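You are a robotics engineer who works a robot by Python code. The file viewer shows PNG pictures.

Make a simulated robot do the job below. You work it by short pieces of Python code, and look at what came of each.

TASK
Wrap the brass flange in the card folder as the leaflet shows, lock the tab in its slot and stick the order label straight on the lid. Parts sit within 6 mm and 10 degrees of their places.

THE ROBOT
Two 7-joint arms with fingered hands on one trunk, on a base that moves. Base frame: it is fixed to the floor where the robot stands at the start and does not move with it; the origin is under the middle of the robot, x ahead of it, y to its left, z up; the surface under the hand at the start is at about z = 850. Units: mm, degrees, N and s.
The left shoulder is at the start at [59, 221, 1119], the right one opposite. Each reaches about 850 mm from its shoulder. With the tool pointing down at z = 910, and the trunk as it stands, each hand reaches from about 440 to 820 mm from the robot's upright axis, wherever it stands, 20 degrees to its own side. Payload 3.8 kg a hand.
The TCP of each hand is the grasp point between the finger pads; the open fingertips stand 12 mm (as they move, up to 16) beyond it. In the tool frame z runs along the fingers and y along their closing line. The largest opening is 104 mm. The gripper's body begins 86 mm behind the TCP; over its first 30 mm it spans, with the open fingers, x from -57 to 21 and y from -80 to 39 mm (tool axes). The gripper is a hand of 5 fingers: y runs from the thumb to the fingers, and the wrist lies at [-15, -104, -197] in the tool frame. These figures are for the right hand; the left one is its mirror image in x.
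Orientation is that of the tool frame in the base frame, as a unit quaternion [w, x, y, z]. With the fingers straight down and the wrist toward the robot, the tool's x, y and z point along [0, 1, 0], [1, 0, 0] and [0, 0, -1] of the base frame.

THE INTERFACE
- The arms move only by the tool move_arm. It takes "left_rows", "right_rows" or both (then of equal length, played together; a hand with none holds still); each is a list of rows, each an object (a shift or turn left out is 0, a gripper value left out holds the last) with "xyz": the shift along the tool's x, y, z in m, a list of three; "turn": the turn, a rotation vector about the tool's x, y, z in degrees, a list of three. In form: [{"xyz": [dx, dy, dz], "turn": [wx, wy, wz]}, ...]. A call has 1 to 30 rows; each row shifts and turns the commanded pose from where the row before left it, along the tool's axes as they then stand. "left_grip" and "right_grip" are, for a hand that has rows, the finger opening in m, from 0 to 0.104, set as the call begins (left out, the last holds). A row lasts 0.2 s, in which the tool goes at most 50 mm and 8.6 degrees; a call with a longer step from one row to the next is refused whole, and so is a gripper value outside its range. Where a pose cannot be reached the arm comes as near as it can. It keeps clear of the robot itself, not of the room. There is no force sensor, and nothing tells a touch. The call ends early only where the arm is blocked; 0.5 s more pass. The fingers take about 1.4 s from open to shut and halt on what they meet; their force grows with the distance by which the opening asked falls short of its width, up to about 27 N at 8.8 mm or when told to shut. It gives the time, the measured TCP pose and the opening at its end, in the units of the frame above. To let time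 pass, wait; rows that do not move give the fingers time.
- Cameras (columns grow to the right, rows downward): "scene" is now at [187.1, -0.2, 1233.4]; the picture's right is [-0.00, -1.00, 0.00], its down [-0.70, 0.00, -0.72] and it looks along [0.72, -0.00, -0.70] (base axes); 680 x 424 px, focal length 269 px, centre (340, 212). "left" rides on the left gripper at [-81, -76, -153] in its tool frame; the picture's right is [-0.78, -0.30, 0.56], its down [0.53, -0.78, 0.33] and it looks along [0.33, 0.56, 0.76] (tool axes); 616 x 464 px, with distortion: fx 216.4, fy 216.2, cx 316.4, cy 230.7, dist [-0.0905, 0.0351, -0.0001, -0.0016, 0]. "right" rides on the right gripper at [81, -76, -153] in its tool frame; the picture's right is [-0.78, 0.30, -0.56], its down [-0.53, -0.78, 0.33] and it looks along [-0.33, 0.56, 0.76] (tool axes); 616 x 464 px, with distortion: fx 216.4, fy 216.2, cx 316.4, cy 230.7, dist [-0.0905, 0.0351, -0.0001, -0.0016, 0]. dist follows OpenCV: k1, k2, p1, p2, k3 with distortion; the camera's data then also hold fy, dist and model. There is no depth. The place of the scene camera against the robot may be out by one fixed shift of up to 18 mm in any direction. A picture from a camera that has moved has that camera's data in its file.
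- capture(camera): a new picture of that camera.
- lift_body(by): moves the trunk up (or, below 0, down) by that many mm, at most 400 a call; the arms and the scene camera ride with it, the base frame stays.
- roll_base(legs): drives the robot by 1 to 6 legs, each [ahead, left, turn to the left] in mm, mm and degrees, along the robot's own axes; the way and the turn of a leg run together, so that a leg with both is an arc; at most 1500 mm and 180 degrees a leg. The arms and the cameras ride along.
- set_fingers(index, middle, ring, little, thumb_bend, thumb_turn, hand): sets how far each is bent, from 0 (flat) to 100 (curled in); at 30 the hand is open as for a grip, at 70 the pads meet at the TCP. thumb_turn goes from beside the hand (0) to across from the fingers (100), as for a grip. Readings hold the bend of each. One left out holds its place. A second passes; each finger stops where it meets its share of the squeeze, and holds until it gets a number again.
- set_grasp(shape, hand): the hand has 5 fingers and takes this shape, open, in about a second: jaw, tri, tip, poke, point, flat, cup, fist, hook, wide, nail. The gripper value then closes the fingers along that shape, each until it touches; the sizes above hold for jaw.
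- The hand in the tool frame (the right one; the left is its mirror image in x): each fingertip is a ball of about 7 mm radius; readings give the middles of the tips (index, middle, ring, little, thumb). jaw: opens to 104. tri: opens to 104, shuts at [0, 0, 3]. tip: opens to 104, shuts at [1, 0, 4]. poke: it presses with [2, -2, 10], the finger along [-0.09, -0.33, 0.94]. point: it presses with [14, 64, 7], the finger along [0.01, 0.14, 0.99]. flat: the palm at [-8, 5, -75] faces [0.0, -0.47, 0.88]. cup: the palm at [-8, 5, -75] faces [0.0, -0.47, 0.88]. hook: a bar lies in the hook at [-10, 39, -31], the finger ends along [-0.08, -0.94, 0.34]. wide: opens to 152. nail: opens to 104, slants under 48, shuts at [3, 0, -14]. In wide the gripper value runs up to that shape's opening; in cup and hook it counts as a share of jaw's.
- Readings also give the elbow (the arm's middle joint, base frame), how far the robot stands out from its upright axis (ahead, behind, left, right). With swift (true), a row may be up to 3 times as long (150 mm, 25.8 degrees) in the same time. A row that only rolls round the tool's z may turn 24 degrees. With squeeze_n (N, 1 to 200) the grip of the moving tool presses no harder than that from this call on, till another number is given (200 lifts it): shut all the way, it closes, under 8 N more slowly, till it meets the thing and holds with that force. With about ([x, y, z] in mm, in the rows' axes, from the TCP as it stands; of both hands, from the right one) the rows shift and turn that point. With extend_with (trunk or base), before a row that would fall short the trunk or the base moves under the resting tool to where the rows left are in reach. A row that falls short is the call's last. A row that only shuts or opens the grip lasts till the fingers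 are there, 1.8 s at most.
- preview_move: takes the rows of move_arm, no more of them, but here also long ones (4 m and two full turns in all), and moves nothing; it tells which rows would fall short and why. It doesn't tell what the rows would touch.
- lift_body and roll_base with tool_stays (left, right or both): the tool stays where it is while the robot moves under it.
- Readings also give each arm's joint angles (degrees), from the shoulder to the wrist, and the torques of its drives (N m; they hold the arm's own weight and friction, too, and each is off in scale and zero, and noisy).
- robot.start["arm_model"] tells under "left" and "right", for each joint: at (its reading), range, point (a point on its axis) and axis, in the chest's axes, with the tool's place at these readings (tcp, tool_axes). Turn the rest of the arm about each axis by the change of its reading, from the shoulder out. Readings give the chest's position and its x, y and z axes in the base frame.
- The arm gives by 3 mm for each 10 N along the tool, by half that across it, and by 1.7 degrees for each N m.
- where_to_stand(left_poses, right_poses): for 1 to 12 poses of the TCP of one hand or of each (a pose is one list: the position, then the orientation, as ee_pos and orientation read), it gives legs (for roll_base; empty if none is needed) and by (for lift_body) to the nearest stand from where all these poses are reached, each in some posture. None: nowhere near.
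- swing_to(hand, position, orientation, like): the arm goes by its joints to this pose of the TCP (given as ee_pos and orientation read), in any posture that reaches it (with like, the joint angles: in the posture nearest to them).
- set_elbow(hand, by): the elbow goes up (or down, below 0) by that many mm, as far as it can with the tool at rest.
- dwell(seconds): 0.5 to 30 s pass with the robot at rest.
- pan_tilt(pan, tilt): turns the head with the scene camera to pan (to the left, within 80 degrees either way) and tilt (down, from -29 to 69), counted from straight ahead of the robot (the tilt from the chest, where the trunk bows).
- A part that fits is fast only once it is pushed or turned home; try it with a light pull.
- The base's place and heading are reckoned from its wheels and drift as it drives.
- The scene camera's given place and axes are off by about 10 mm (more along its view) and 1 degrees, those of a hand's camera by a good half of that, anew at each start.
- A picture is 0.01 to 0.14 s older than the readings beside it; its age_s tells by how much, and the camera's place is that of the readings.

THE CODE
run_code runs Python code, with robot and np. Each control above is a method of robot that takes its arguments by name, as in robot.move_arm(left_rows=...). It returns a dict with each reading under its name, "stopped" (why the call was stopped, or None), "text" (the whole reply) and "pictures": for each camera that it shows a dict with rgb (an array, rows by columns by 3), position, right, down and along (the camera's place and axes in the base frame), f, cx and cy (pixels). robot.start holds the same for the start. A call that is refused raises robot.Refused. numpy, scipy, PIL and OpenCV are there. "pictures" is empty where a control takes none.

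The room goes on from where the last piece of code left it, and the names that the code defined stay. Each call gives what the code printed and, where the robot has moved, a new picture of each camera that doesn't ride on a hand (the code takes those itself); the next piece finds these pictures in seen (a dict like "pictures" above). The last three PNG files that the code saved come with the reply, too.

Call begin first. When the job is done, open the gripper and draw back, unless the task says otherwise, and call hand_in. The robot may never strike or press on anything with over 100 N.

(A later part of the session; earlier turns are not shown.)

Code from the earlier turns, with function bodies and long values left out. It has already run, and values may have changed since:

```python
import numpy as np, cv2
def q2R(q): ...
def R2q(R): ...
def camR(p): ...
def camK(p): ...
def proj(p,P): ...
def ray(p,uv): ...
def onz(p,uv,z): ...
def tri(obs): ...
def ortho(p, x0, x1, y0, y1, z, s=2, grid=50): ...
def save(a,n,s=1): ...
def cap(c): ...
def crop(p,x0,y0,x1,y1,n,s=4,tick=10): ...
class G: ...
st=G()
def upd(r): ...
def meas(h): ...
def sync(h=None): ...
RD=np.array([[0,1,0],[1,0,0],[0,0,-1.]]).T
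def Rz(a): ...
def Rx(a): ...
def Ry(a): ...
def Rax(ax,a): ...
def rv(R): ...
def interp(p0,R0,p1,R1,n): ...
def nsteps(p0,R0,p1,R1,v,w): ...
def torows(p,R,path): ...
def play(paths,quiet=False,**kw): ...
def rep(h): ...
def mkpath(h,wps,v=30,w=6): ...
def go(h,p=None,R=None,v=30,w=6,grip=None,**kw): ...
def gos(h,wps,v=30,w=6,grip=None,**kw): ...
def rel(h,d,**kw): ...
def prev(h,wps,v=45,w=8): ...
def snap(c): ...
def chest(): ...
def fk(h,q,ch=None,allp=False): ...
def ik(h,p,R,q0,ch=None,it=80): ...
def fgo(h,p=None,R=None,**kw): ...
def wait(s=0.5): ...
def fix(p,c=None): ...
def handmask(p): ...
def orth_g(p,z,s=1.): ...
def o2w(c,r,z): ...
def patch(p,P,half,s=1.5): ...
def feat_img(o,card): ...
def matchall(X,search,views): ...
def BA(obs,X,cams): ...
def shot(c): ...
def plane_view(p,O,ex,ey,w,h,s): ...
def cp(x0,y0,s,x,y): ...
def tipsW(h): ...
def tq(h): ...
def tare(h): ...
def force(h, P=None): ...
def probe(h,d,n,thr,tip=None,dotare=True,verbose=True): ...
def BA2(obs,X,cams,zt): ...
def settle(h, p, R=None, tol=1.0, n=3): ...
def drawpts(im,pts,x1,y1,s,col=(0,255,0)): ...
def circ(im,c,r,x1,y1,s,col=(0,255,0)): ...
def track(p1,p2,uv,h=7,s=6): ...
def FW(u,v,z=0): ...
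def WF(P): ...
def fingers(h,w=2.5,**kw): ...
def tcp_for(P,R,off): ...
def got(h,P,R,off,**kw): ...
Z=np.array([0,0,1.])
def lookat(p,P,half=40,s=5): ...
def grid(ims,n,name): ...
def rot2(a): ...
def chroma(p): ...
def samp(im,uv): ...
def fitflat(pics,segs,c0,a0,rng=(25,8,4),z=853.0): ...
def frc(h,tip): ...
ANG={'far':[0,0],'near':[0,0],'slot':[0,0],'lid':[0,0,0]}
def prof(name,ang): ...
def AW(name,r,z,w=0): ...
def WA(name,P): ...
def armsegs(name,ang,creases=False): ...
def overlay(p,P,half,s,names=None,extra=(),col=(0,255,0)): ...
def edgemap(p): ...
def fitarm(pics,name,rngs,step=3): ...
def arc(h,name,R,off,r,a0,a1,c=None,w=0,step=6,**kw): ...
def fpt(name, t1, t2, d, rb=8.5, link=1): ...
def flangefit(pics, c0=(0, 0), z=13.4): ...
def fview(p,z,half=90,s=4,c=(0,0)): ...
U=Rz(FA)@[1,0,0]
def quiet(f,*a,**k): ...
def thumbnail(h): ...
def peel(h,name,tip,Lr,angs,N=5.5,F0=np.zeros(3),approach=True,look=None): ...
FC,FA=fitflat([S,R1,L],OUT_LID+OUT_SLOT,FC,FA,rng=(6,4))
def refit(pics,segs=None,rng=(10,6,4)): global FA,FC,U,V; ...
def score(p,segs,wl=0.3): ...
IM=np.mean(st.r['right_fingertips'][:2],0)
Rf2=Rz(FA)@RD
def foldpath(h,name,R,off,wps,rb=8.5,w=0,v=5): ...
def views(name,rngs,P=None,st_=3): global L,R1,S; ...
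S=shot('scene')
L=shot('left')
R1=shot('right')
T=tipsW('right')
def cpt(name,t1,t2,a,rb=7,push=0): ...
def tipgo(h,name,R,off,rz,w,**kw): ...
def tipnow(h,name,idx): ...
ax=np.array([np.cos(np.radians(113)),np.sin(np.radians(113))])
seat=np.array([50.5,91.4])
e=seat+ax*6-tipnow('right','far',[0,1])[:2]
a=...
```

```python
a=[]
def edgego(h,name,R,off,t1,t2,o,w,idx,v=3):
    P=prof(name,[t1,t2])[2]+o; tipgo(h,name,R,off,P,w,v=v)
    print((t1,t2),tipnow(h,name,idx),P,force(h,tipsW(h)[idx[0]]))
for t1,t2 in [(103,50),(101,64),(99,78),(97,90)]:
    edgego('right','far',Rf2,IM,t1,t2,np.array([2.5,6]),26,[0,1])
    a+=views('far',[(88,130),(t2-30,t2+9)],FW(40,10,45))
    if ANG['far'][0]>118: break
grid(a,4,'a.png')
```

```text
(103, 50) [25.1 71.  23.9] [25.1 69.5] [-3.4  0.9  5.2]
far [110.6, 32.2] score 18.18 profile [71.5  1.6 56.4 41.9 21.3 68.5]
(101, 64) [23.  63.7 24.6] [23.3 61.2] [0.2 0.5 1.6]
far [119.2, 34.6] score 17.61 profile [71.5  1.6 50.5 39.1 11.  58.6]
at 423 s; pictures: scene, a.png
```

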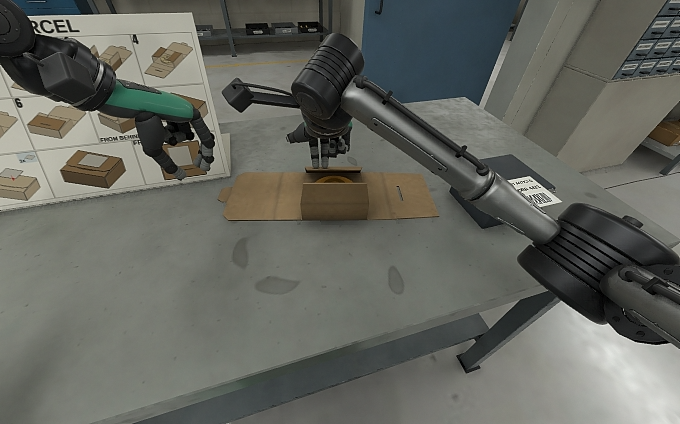

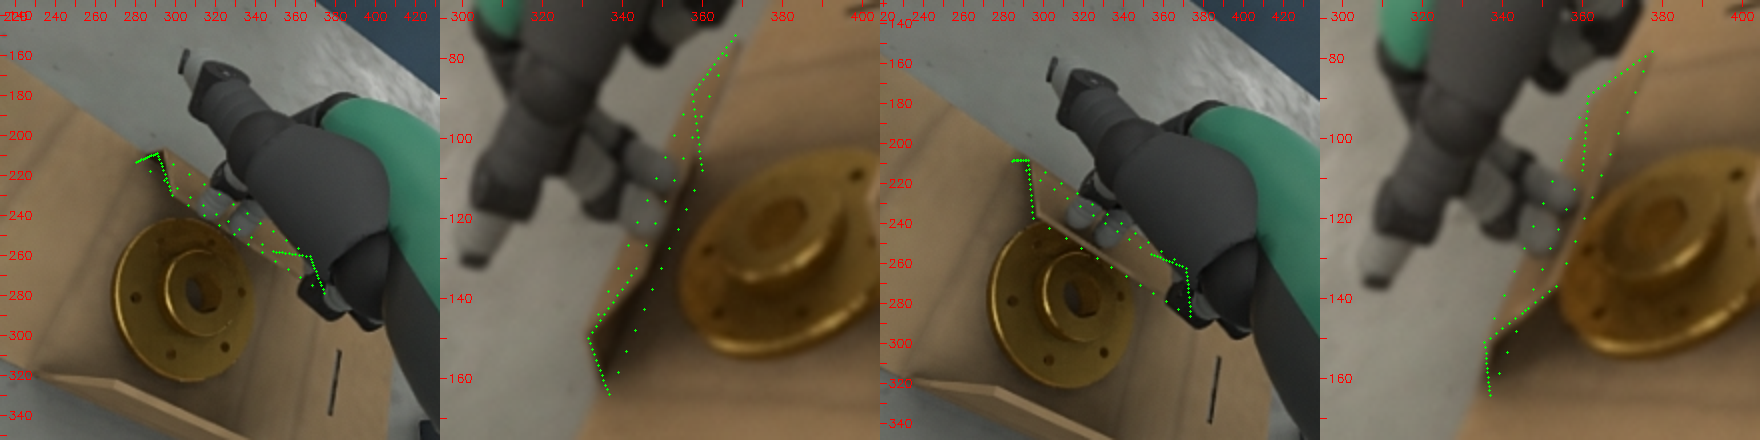

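```python
gos('right',[(tcp_for(AW('far',*p,20),Rf2,IM),Rf2) for p in [(45,76),(70,84),(95,88),(98,130)]],v=8,quiet=True)
sync('right')
gos('right',[([560,-120,1040],Rz(20)@RD),([420,-60,1130],Rz(90)@RD)])
upd(robot.pan_tilt(pan=-12,tilt=16))
FV=[]
def sideview(h,s=4):
    S=shot('scene'); p,R=meas(h)
    im=np.ascontiguousarray(plane_view(S,p+R@[3,105,-95],-R[:,1],R[:,2],190,115,s))
    for y in range(-80,101,20):
        for z in range(-80,11,20): cv2.drawMarker(im,(int((105-y)*s),int((z+95)*s)),(255,0,0) if y==0 and z==0 else (0,0,255),0,6,1)
    for t in (0,4):
        q=st.r[h+'_fingertips'][t]; cv2.drawMarker(im,(int((105-q[1])*s),int((q[2]+95)*s)),(0,255,0),0,8,1)
    return im
for b,tb in [(52,20),(64,35),(70,50),(76,20)]:
    fingers('right',index=b,middle=b,thumb_bend=tb,thumb_turn=100,w=2.5 if b==52 else 0.6); FV.append(sideview('right'))
grid(FV,2,'a.png')
```

```text
right at [ 419.9  -59.8 1129. ] err [-0.1  0.2 -1. ] rot [-0.3  0.   0. ] gap 50.7 j [  86   31  -38  103  102 -102  -17]
right [52.0, 52.0, 100.0, 100.0, 23.0, 97.0] [[6.2, 31.1, 3.8], [-10.7, 30.0, 4.1], [-23.8, -9.3, -63.5], [-39.3, -10.3, -67.2], [0.9, -67.7, -1.6]]
right [64.0, 64.0, 100.0, 100.0, 34.0, 98.0] [[5.8, 14.1, 4.1], [-10.8, 14.8, 3.6], [-23.8, -9.3, -63.5], [-39.3, -10.3, -67.2], [0.2, -53.2, 3.3]]
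right [70.0, 70.0, 100.0, 100.0, 55.0, 100.0] [[5.8, 6.4, 4.5], [-10.9, 7.3, 4.0], [-23.8, -9.3, -63.5], [-39.3, -10.3, -67.2], [0.1, -33.6, 3.4]]
right [76.0, 76.0, 100.0, 100.0, 21.0, 97.0] [[5.5, -6.2, -5.1], [-9.7, -3.8, -7.3], [-23.8, -9.3, -63.5], [-39.3, -10.3, -67.2], [1.2, -67.6, -0.8]]
at 441 s; pictures: scene, a.png
```

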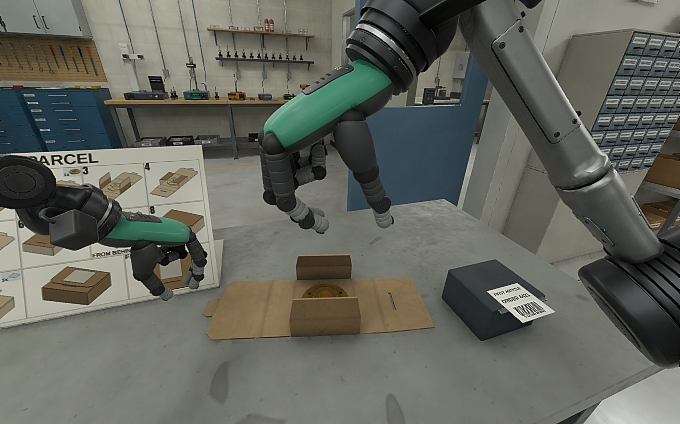

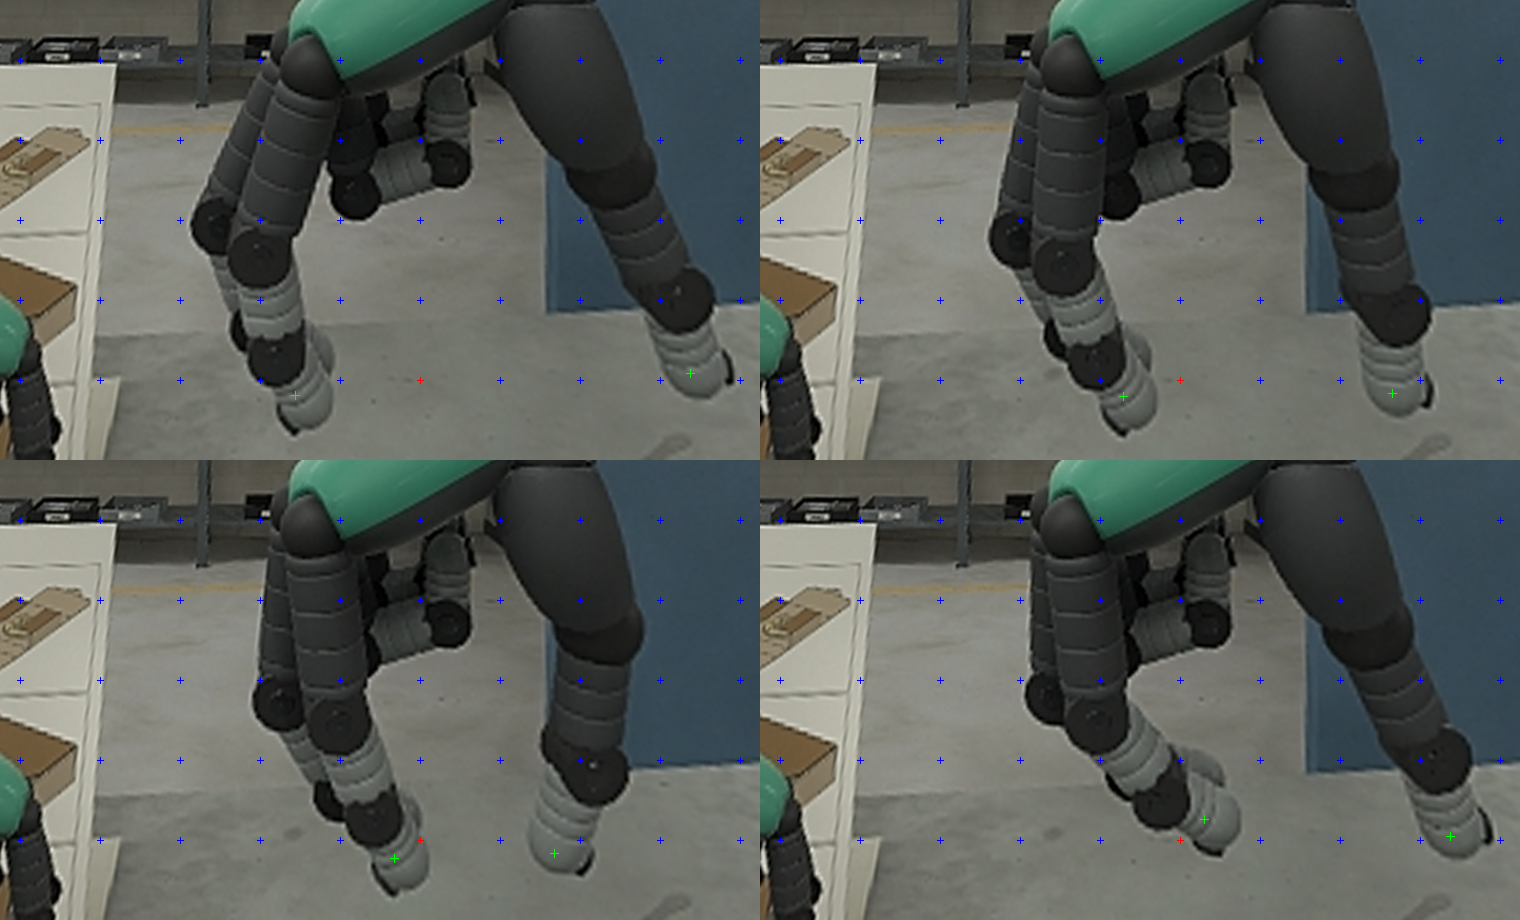

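```python
fingers('right',thumb_bend=74,thumb_turn=13,w=2.5)
IM=np.mean(st.r['right_fingertips'][:2],0)
upd(robot.pan_tilt(pan=-12,tilt=36))
sync('right'); gos('right',[([560,-150,1040],Rz(20)@RD),(tcp_for(AW('far',35,125,-32),Rf2,IM),Rf2)])
S=shot('scene'); L=shot('left'); R1=shot('right'); refit([S,R1,L],rng=(8,4))
Rl=Rz(FA-50)@RD
go('left',FW(5,160,60),Rl,grip=70); go('left',FW(5,160,20),Rl,v=10)
probe('left',[0,0,-2],12,12,verbose=False); print(force('left'),WF(tipsW('left'))[[0,1,4]])
Rf2=Rz(FA)@RD
tipgo('right','far',Rf2,IM,[35,106],-32)
S=shot('scene'); L=shot('left'); R1=shot('right')
fitarm([S,R1,L],'far',[(81,105),(12,42)],3)
T=tipsW('right')
grid([overlay(R1,FW(50,-10,70),80,5,['far'],T[:2]),overlay(L,FW(50,0,60),80,5,['far'],T[:2])],2,'a.png')
```

```text
right [76.0, 76.0, 100.0, 100.0, 77.0, 24.0] [[5.5, -6.2, -5.1], [-9.7, -3.8, -7.3], [-23.8, -9.3, -63.5], [-37.8, -9.2, -67.2], [75.5, 8.6, -30.5]]
right at [ 623.  -132.7  970.9] err [0.5 1.8 1.8] rot [0.1 0.2 0.1] gap 74.0 j [ 79  32 -56  93  42 -92  53]
folder [ 592.4 -101.7] -8.98 n 139 med 1.03
left at [622.5  54.7 909.5] err [ 0.2 -0.9 -0.8] rot [ 0.1  0.1 -0.1] gap 68.6 j [ 66  18 -36  75  60 -81 -26]
left at [622.5  54.6 872.6] err [ 0.2 -1.   2.3] rot [-0.1 -0.   0.1] gap 68.6 j [ 63  18 -37  74  60 -78 -28]
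[ 2.5  1.  14.3] [[ 27.1 122.1   9.9]
 [ 40.3 134.2  10.3]
 [-21.2 192.6  10.3]]
far [93.4, 25.0] score 19.33 profile [71.5  1.6 68.9 44.5 48.  83.2]
at 457 s; pictures: scene, a.png
```

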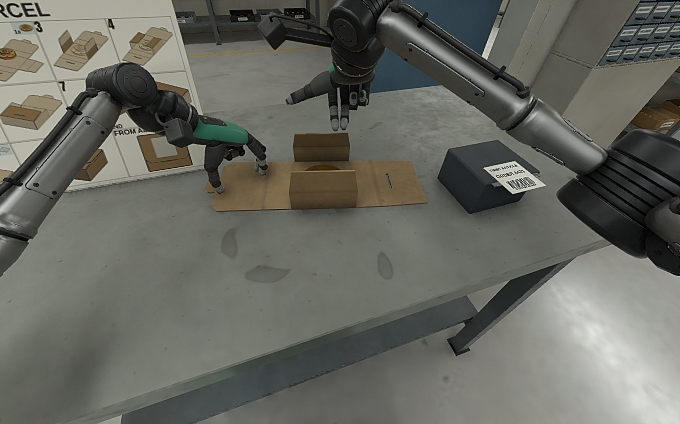

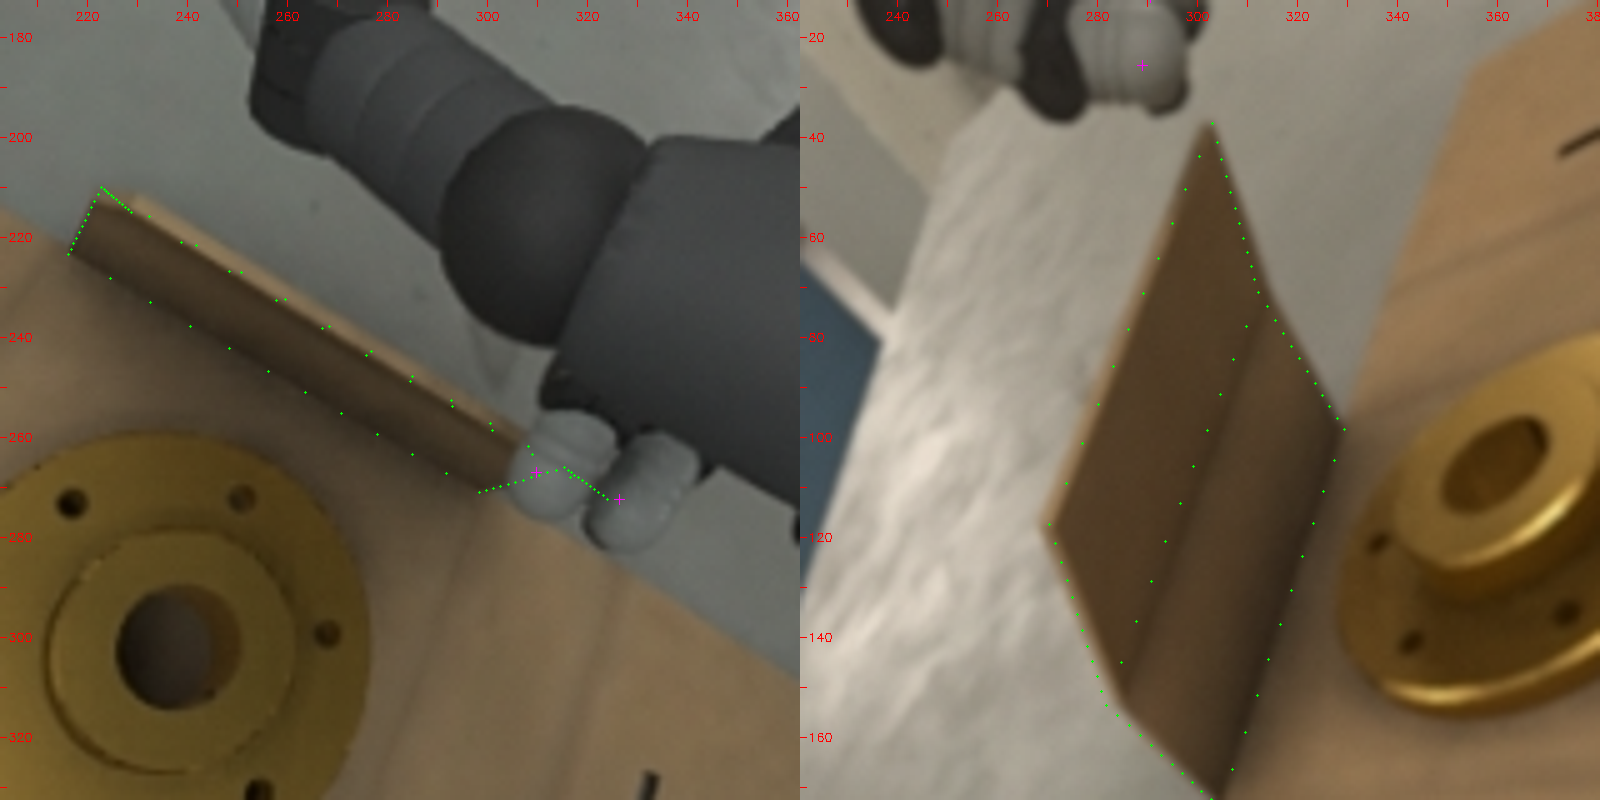

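```python
print(st.r['right_bend'],st.r['right_fingertips'])
O=np.array([-8.6,4.8]); nrm=np.array([-np.cos(np.radians(62)),np.sin(np.radians(62))])
seat=np.array([49.2,84.2])+O
tipgo('right','far',Rf2,IM,seat+nrm*6,-32,v=5)
tare('right')
for i in range(8):
    rel('right',-(U*nrm[0]+Z*nrm[1])*1.4,quiet=True); F=force('right',tipsW('right')[0]); print(tipnow('right','far',[0,1]),F)
    if F[2]>2: break
a=views('far',[(85,112),(9,42)],FW(50,0,60))
for t1,t2 in [(96,38),(97,52),(97,66)]:
    edgego('right','far',Rf2,IM,t1,t2,O+[1.2,0]-nrm*2,-32,[0,1],v=2.5)
    a+=views('far',[(85,124),(t2-30,t2+12)],FW(40,0,55))
    if ANG['far'][0]>116: break
grid(a,4,'a.png')
```

```text
[76.0, 76.0, 100.0, 100.0, 77.0, 13.0] [[5.5, -6.2, -5.1], [-9.7, -3.8, -7.3], [-23.8, -9.3, -63.5], [-37.8, -9.2, -67.2], [82.1, 14.5, -45.4]]
[ 38.9  95.3 -30.8] [-0.1 -0.4  0.6]
[ 37.7  94.4 -30. ] [-0.  -0.3  0.5]
[ 39.2  91.4 -30.1] [ 0.2 -0.1 -0. ]
[ 39.9  89.9 -30.7] [ 0.7  0.3 -0.4]
[ 41.1  90.  -30. ] [ 1.   0.  -0.4]
[ 40.7  88.1 -32.1] [ 0.1 -0.5  0.8]
[ 39.9  87.4 -31.7] [ 0.  -0.9  2.3]
far [97.8, 16.0] score 18.63 profile [71.5  1.6 65.7 44.2 47.9 84.5]
(96, 38) [ 29.2  83.5 -30.4] [30. 79.] [-1.2  0.9  4.8]
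far [102.2, 27.2] score 18.56 profile [71.5  1.6 62.4 43.6 34.5 77.6]
(97, 52) [ 18.5  73.9 -31.5] [22.1 70. ] [-2.7 -0.2  5. ]
far [103.4, 43.8] score 18.88 profile [71.5  1.6 61.5 43.4 24.5 67.3]
(97, 66) [ 13.4  63.3 -30.8] [17.7 60.2] [0.7 0.9 0.6]
far [116.2, 44.8] score 17.75 profile [71.5  1.6 52.5 40.2 10.9 54.5]
at 468 s; pictures: scene, a.png
```

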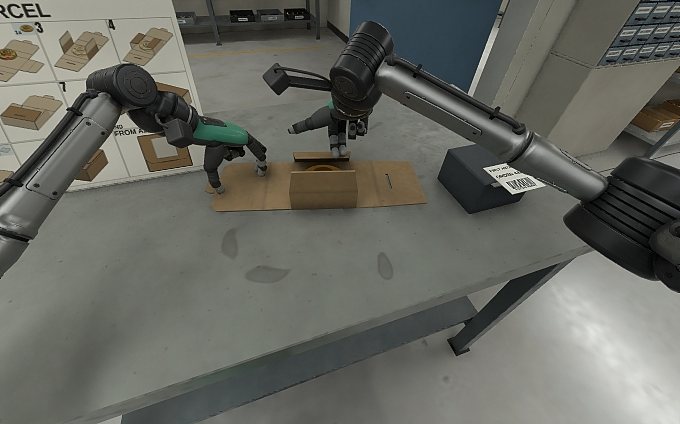

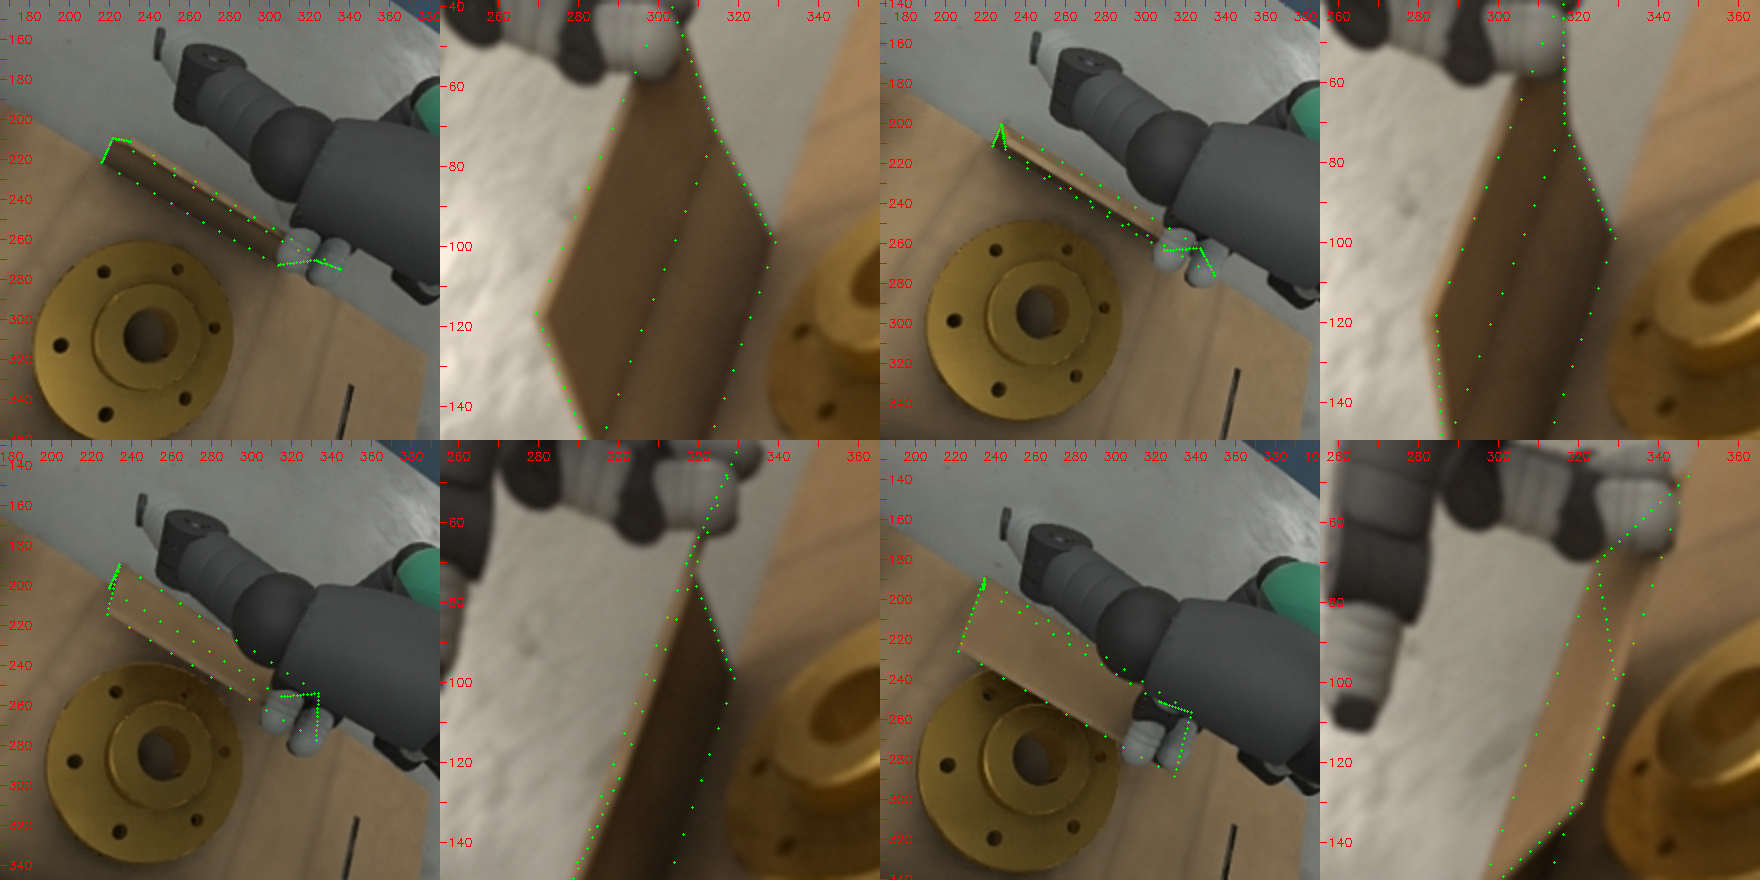

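```python
gos('right',[(tcp_for(AW('far',*p,-32),Rf2,IM),Rf2) for p in [(25,78),(45,90),(62,98),(62,140)]],v=8,quiet=True)
fingers('right',thumb_bend=35,w=1.5); fingers('right',thumb_turn=100,w=2.5); fingers('right',thumb_bend=63,w=1)
S=shot('scene'); L=shot('left'); R1=shot('right')
fitarm([S,R1,L],'far',[(81,105),(18,48)],3)
T=tipsW('right'); print(np.array([WA('far',t) for t in T]))
grid([overlay(R1,FW(50,-10,90),80,5,['far'],T[[0,1,4]]),overlay(L,FW(50,0,70),80,5,['far'],T[:2])],2,'a.png')
```

```text
right [76.0, 76.0, 100.0, 100.0, 33.0, 13.0] [[5.2, -6.2, -6.2], [-10.9, -4.2, -8.4], [-23.8, -9.3, -63.5], [-37.8, -9.2, -67.2], [102.7, -31.4, -60.1]]
right [76.0, 76.0, 100.0, 100.0, 38.0, 98.0] [[5.2, -6.2, -6.2], [-10.9, -4.2, -8.4], [-23.8, -9.3, -63.5], [-39.1, -10.1, -66.4], [0.0, -53.2, 2.9]]
right [76.0, 76.0, 100.0, 100.0, 63.0, 100.0] [[5.2, -6.2, -6.2], [-10.9, -4.2, -8.4], [-23.8, -9.3, -63.5], [-39.1, -10.1, -66.4], [-0.3, -17.9, 2.5]]
far [94.2, 35.8] score 19.58 profile [71.5  1.6 68.4 44.5 40.1 78.2]
[[ 59.5 141.2 -23. ]
 [ 61.5 143.3 -39.1]
 [ 56.4 198.4 -52.3]
 [ 55.7 201.2 -67.6]
 [ 47.8 132.5 -28.5]]
at 480 s; pictures: scene, a.png
```

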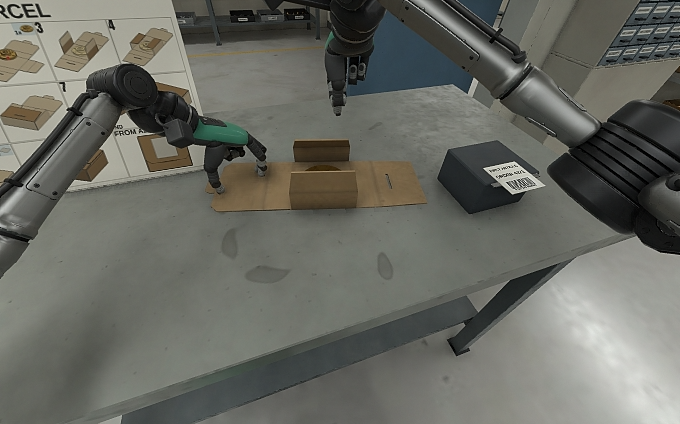

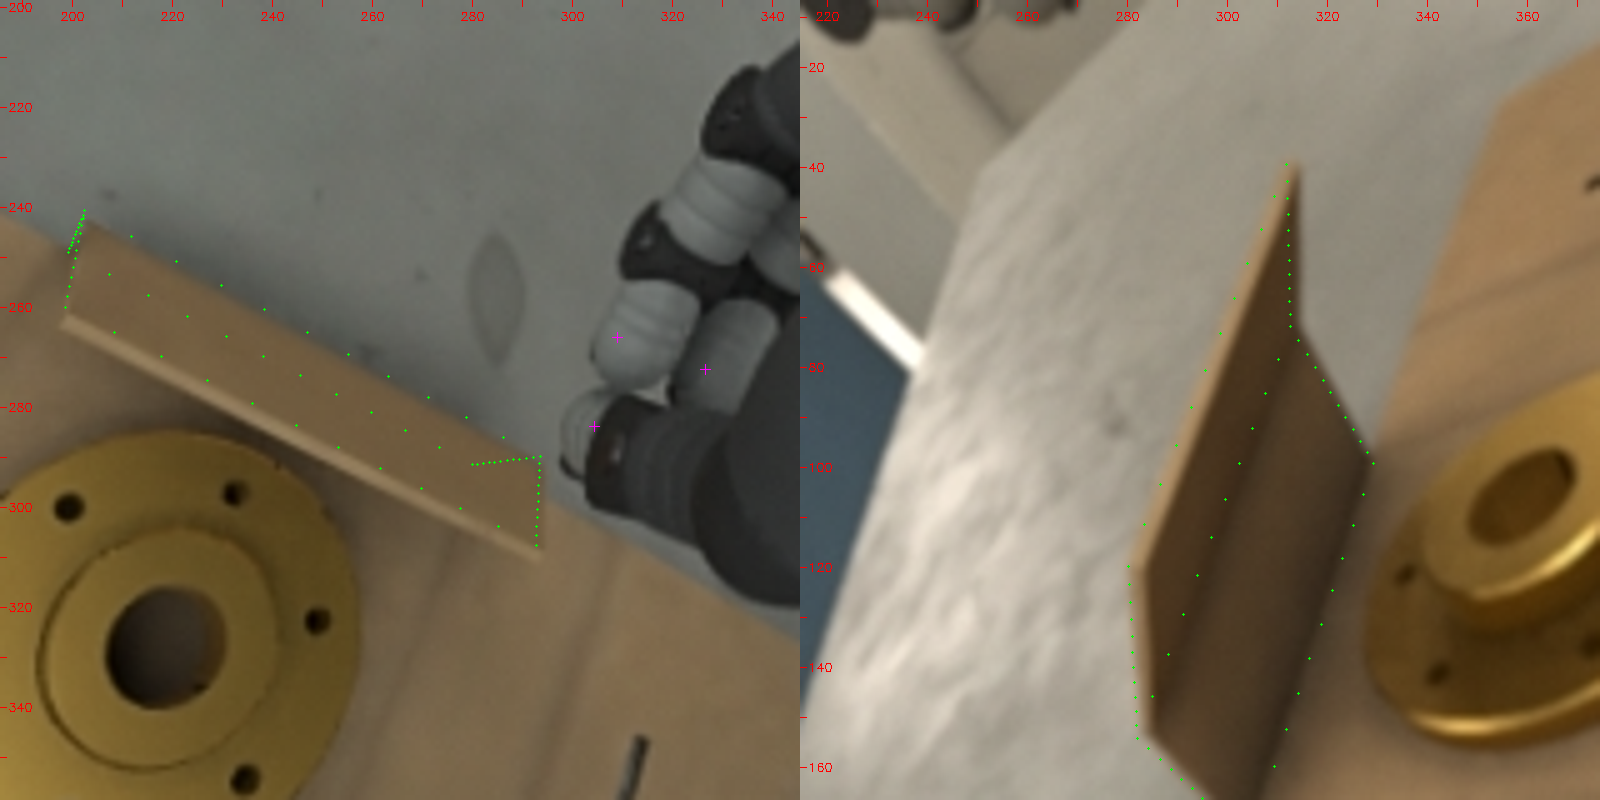

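```python
IX=np.array(st.r['right_fingertips'][0]); O=np.array([3.5,8.]); nrm=np.array([-np.cos(np.radians(52)),np.sin(np.radians(52))])
seat=np.array([39.3,77.6])+O; W=-29
tipgo('right','far',Rf2,IX,seat+nrm*20+[0,8],W,v=10)
tipgo('right','far',Rf2,IX,seat+nrm*6,W,v=5)
tare('right')
for i in range(8):
    rel('right',-(U*nrm[0]+Z*nrm[1])*1.5,quiet=True); F=force('right',tipsW('right')[0]); print(tipnow('right','far',[0]),F)
    if F[2]>1.8: break
a=views('far',[(85,112),(21,48)],FW(50,0,60))
for t1,t2 in [(96,52),(96,66),(95,80)]:
    edgego('right','far',Rf2,IX,t1,t2,O+[1.2,0]-nrm*1.5,W,[0],v=2.5)
    a+=views('far',[(85,124),(t2-30,t2+12)],FW(40,0,55))
    if ANG['far'][0]>114: break
grid(a,4,'a.png')
```

```text
[ 39.5  89.6 -27.6] [ 0.3 -0.3 -0.1]
[ 41.   90.  -27.5] [-0.4 -0.1  0.5]
[ 41.5  87.2 -28.1] [-0.3  0.1  0.1]
[ 40.7  86.8 -28.4] [ 0.3  0.  -0.6]
[ 41.6  85.  -28.4] [-0.8  0.3  1.6]
[ 44.1  84.9 -28.4] [-1.2 -0.7  2.7]
far [88.4, 47.6] score 19.39 profile [71.5  1.6 72.7 44.6 41.  75.1]
(96, 52) [ 32.6  76.1 -28.3] [35.3 74.5] [-1.   1.   2.7]
far [101.6, 39.8] score 18.76 profile [71.5  1.6 62.9 43.7 28.5 71.2]
(96, 66) [ 30.7  67.6 -27.5] [30.8 64.8] [-2.6 -0.8  3.6]
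far [93.6, 66.8] score 18.56 profile [71.5  1.6 68.8 44.5 27.3 59.3]
(95, 80) [ 30.   57.5 -27.5] [29.5 55.1] [-1.9  0.4  2.3]
far [86.8, 92.2] score 17.67 profile [71.5  1.6 73.9 44.5 29.9 45.3]
at 491 s; pictures: scene, a.png
```

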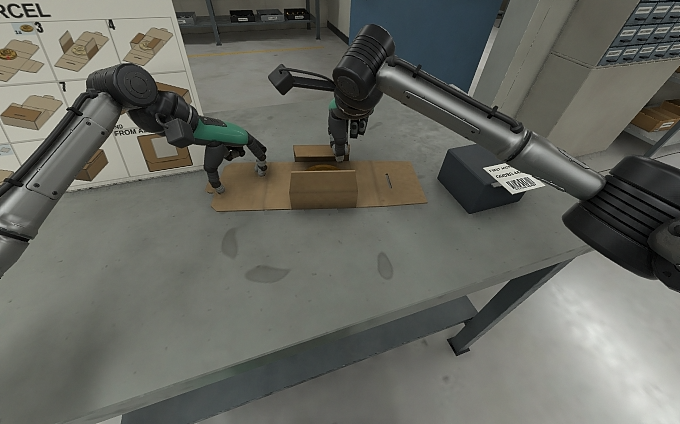

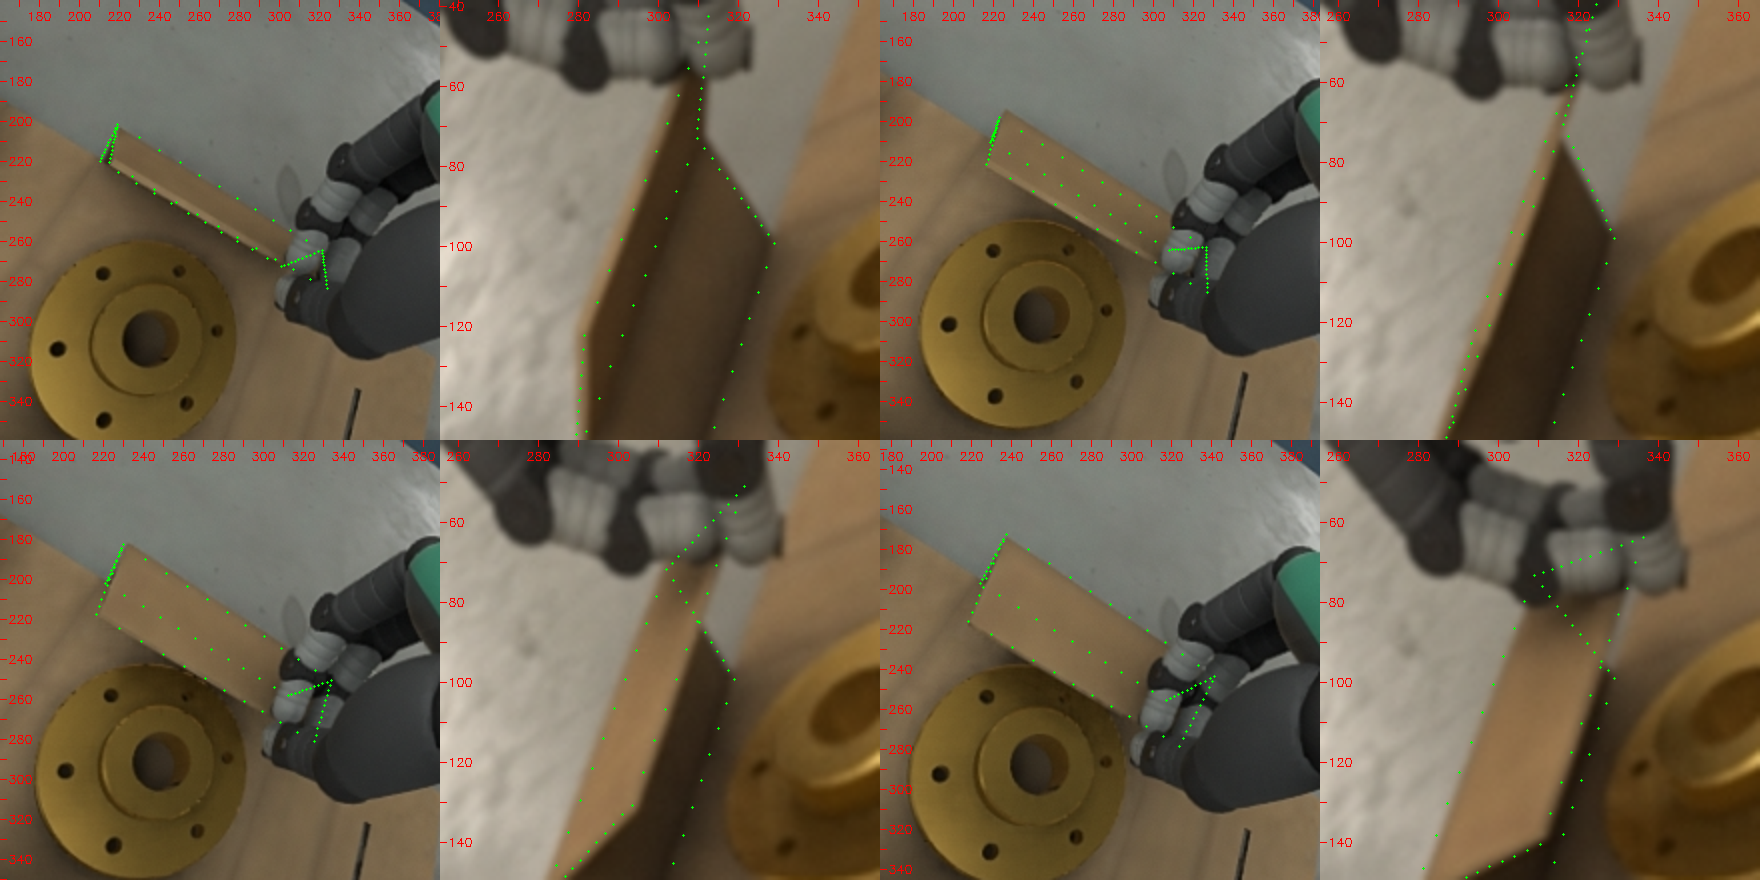

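```python
a=[]
for t1,t2,pt in [(97,94,-4),(96,106,-8),(94,117,-12),(91,127,-14)]:
    Rf3=Rz(FA)@Ry(pt)@RD
    edgego('right','far',Rf3,IX,t1,t2,O+[0.5,0]-nrm*1.0,W-2,[0],v=3)
    print('thumb',tipnow('right','far',[4]))
    a+=views('far',[(76,118),(t2-24,t2+15)],FW(40,0,40))
    if ANG['far'][0]>110: break
grid(a,4,'a.png')
```

```text
(97, 94) [ 29.4  46.  -30. ] [27.7 43.1] [-2.2  1.9  1.9]
thumb [ 18.8  34.5 -35.4]
far [91.4, 100.4] score 17.77 profile [71.5  1.6 70.4 44.6 27.4 35.6]
(96, 106) [ 28.7  36.7 -30.9] [30.8 35.1] [-2.   0.6  2.9]
thumb [ 20.   26.6 -37.6]
far [91.4, 112.4] score 18.54 profile [71.5  1.6 70.4 44.6 30.2 26.8]
(94, 117) [ 34.9  31.2 -29. ] [35.4 29. ] [-3.3  0.6  6.3]
thumb [ 24.4  20.7 -34.7]
far [90.6, 130.2] score 18.43 profile [71.5  1.6 71.  44.6 37.7 15.8]
(91, 127) [ 37.   35.1 -29.6] [40.7 24.7] [-4.   1.  14.6]
thumb [ 26.8  21.6 -34.3]
far [85.8, 114.2] score 19.24 profile [71.5  1.6 74.6 44.5 33.3 29.4]
at 495 s; pictures: scene, a.png
```

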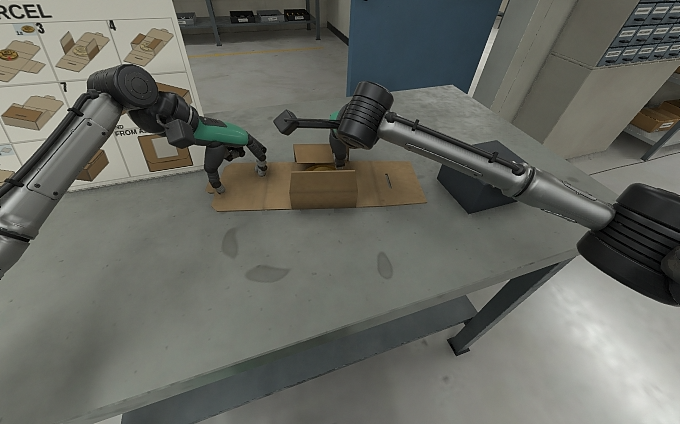

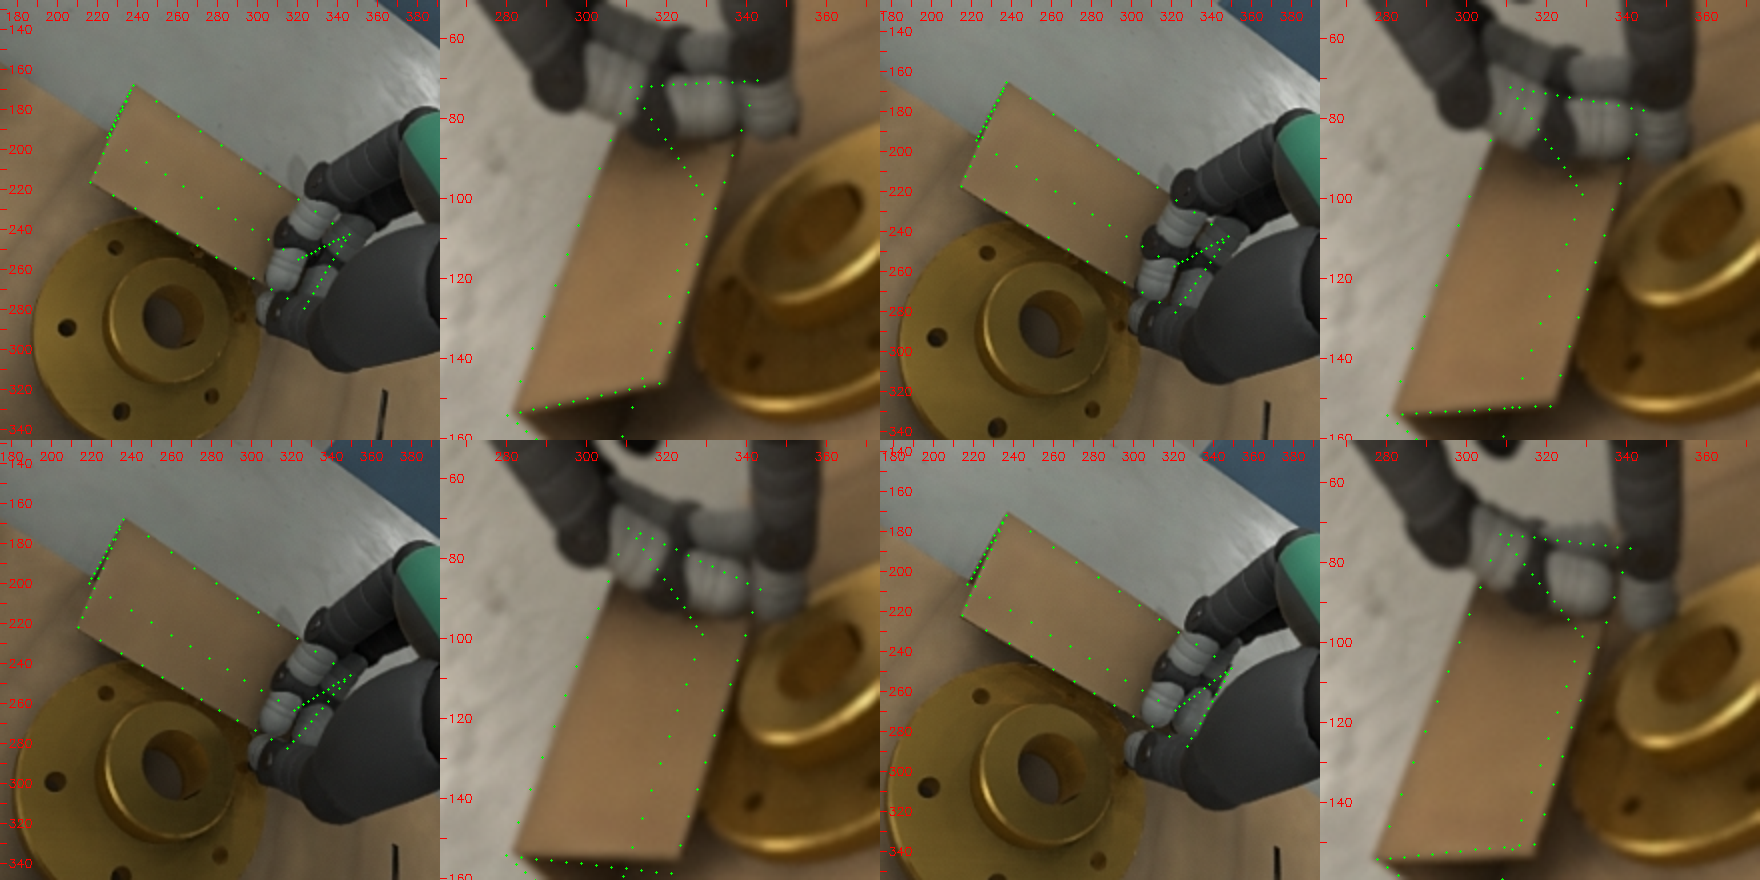

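```python
gos('right',[(tcp_for(AW('far',*p,W),R,IX),R) for p,R in [((34,34),Rf3),((28,46),Rf3),((26,60),Rf2),((24,75),Rf2),((24,110),Rf2)]],v=5,quiet=True)
sync('right'); go('right',[600,-230,1000],RD)
S=shot('scene'); L=shot('left'); R1=shot('right'); refit([S,R1,L],rng=(6,4))
fitarm([S,R1,L],'far',[(75,105),(54,96)],3); fitarm([S,R1,L],'near',[(75,99),(0,18)],3); flangefit([R1,L])
grid([overlay(R1,FW(0,0,40),100,4),overlay(L,FW(0,0,40),100,4)],2,'a.png')
```

```text
right at [ 597.  -230.7  999.6] err [-3.  -0.7 -0.4] rot [ 0.2  0.2 -0.2] gap 13.5 j [ 76  49 -48 100  54 -87  38]
folder [ 592.3 -101.9] -8.8 n 115 med 0.64
far [94.2, 91.4] score 18.16 profile [71.5  1.6 68.4 44.5 24.6 40.2]
near [87.0, 2.2] score 15.76 profile [71.5  1.6 73.8 44.5 74.4 88.5]
right [ 2.4  1.9 -0.5 -1. ]
left [ 1.8 -1.7  0.4 -1. ]
at 503 s; pictures: scene, a.png
```

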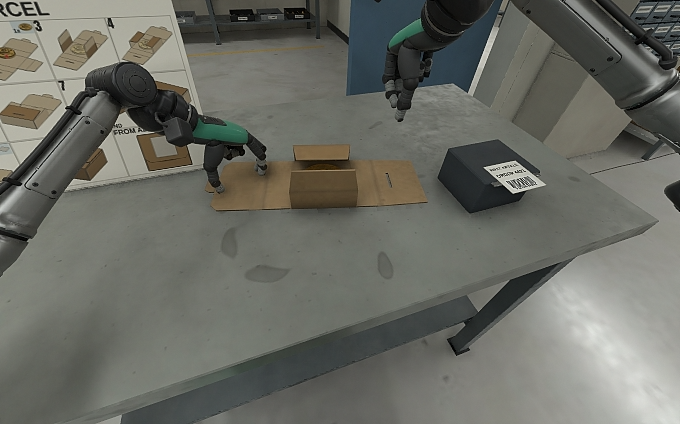

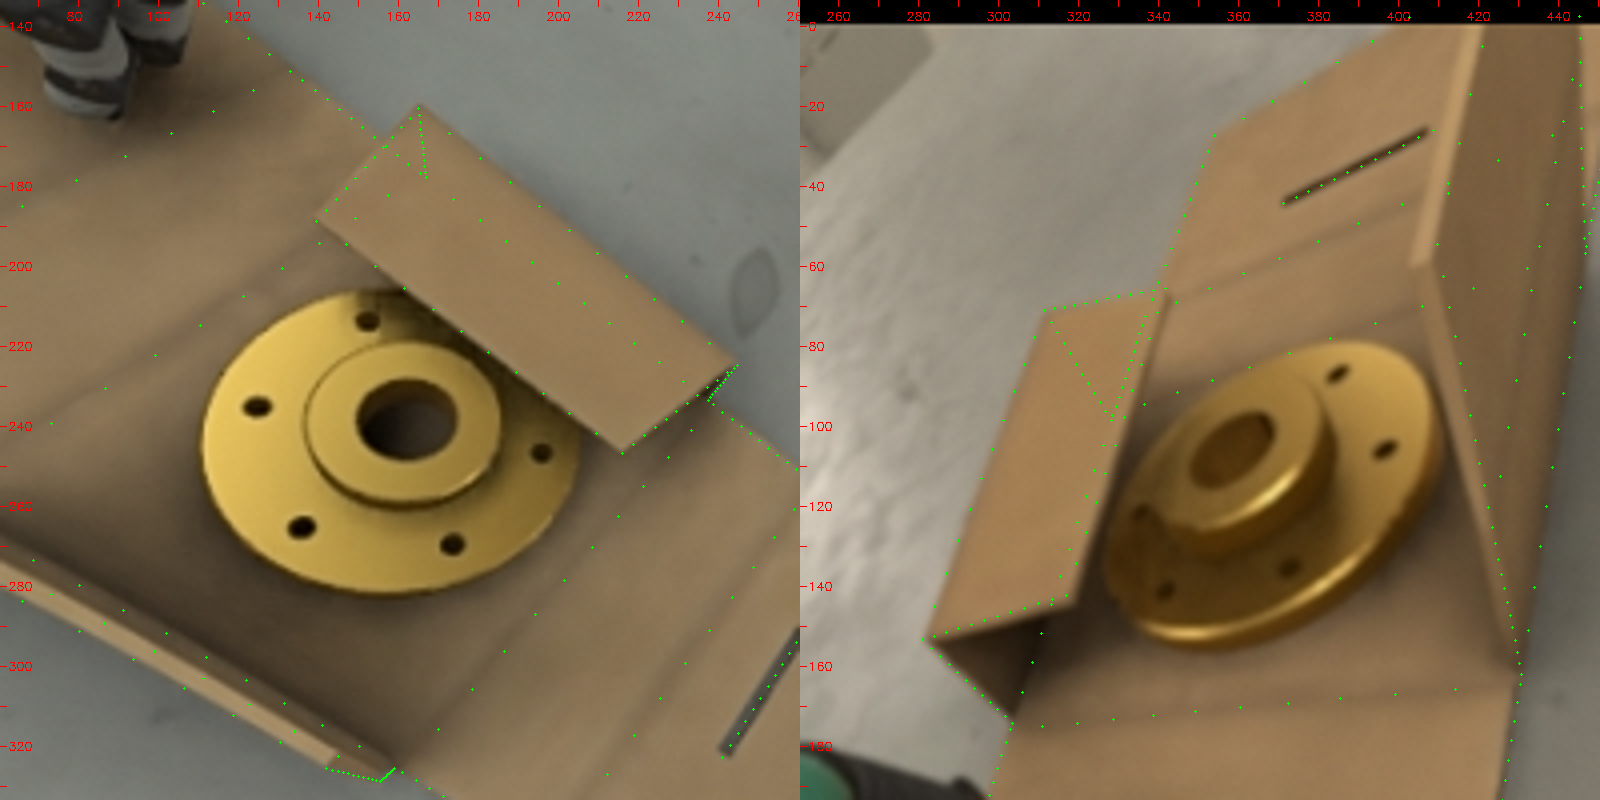

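```python
fingers('right',thumb_bend=68,index=68,middle=68,w=1.5)
G=np.array([0,(np.mean(st.r['right_fingertips'][:2],0)[1]+st.r['right_fingertips'][4][1])/2+0.7,8.3]); print(G)
def Rp_(pt): return Rz(FA)@Ry(pt)@RD
W=30   # for the near arm +w is -v
sync('right')
go('right',tcp_for(AW('near',74,125,W),Rp_(10),G),Rp_(10))
go('right',tcp_for(AW('near',74,102,W),Rp_(10),G),Rp_(10),v=8)
S=shot('scene'); L=shot('left'); R1=shot('right')
fitarm([S,R1,L],'near',[(78,99),(0,18)],3)
T=tipsW('right'); print(np.array([WA('near',t) for t in T]))
grid([overlay(R1,FW(-70,-10,80),80,5,['near'],T[[0,1,4]]),overlay(S,FW(-70,0,70),50,8,['near'],T[[0,1,4]])],2,'a.png')
```

```text
right [69.0, 68.0, 100.0, 100.0, 69.0, 100.0] [[5.5, 9.3, 3.7], [-11.0, 9.8, 4.6], [-23.8, -9.3, -63.5], [-35.9, -9.4, -67.1], [0.4, -11.6, 3.3]]
[ 0.  -0.3  8.3]
right at [ 517.6 -119.5  983.2] err [ 1.2  1.  -0.2] rot [-0.4 -0.5  0.2] gap 6.0 j [  80   38  -55  109   54 -106   64]
right at [ 517.2 -121.7  960.7] err [ 0.8 -1.2  0.3] rot [-0.3 -0.2  0.3] gap 6.0 j [  77   39  -56  110   52 -103   64]
near [86.2, 5.0] score 16.49 profile [71.5  1.6 74.3 44.5 73.4 88.5]
[[ 62.7 105.2  25.5]
 [ 62.3 104.3  42.1]
 [ 69.5 174.7  54.6]
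 [ 69.  178.3  66.7]
 [ 83.2 109.1  30.7]]
at 508 s; pictures: scene, a.png
```

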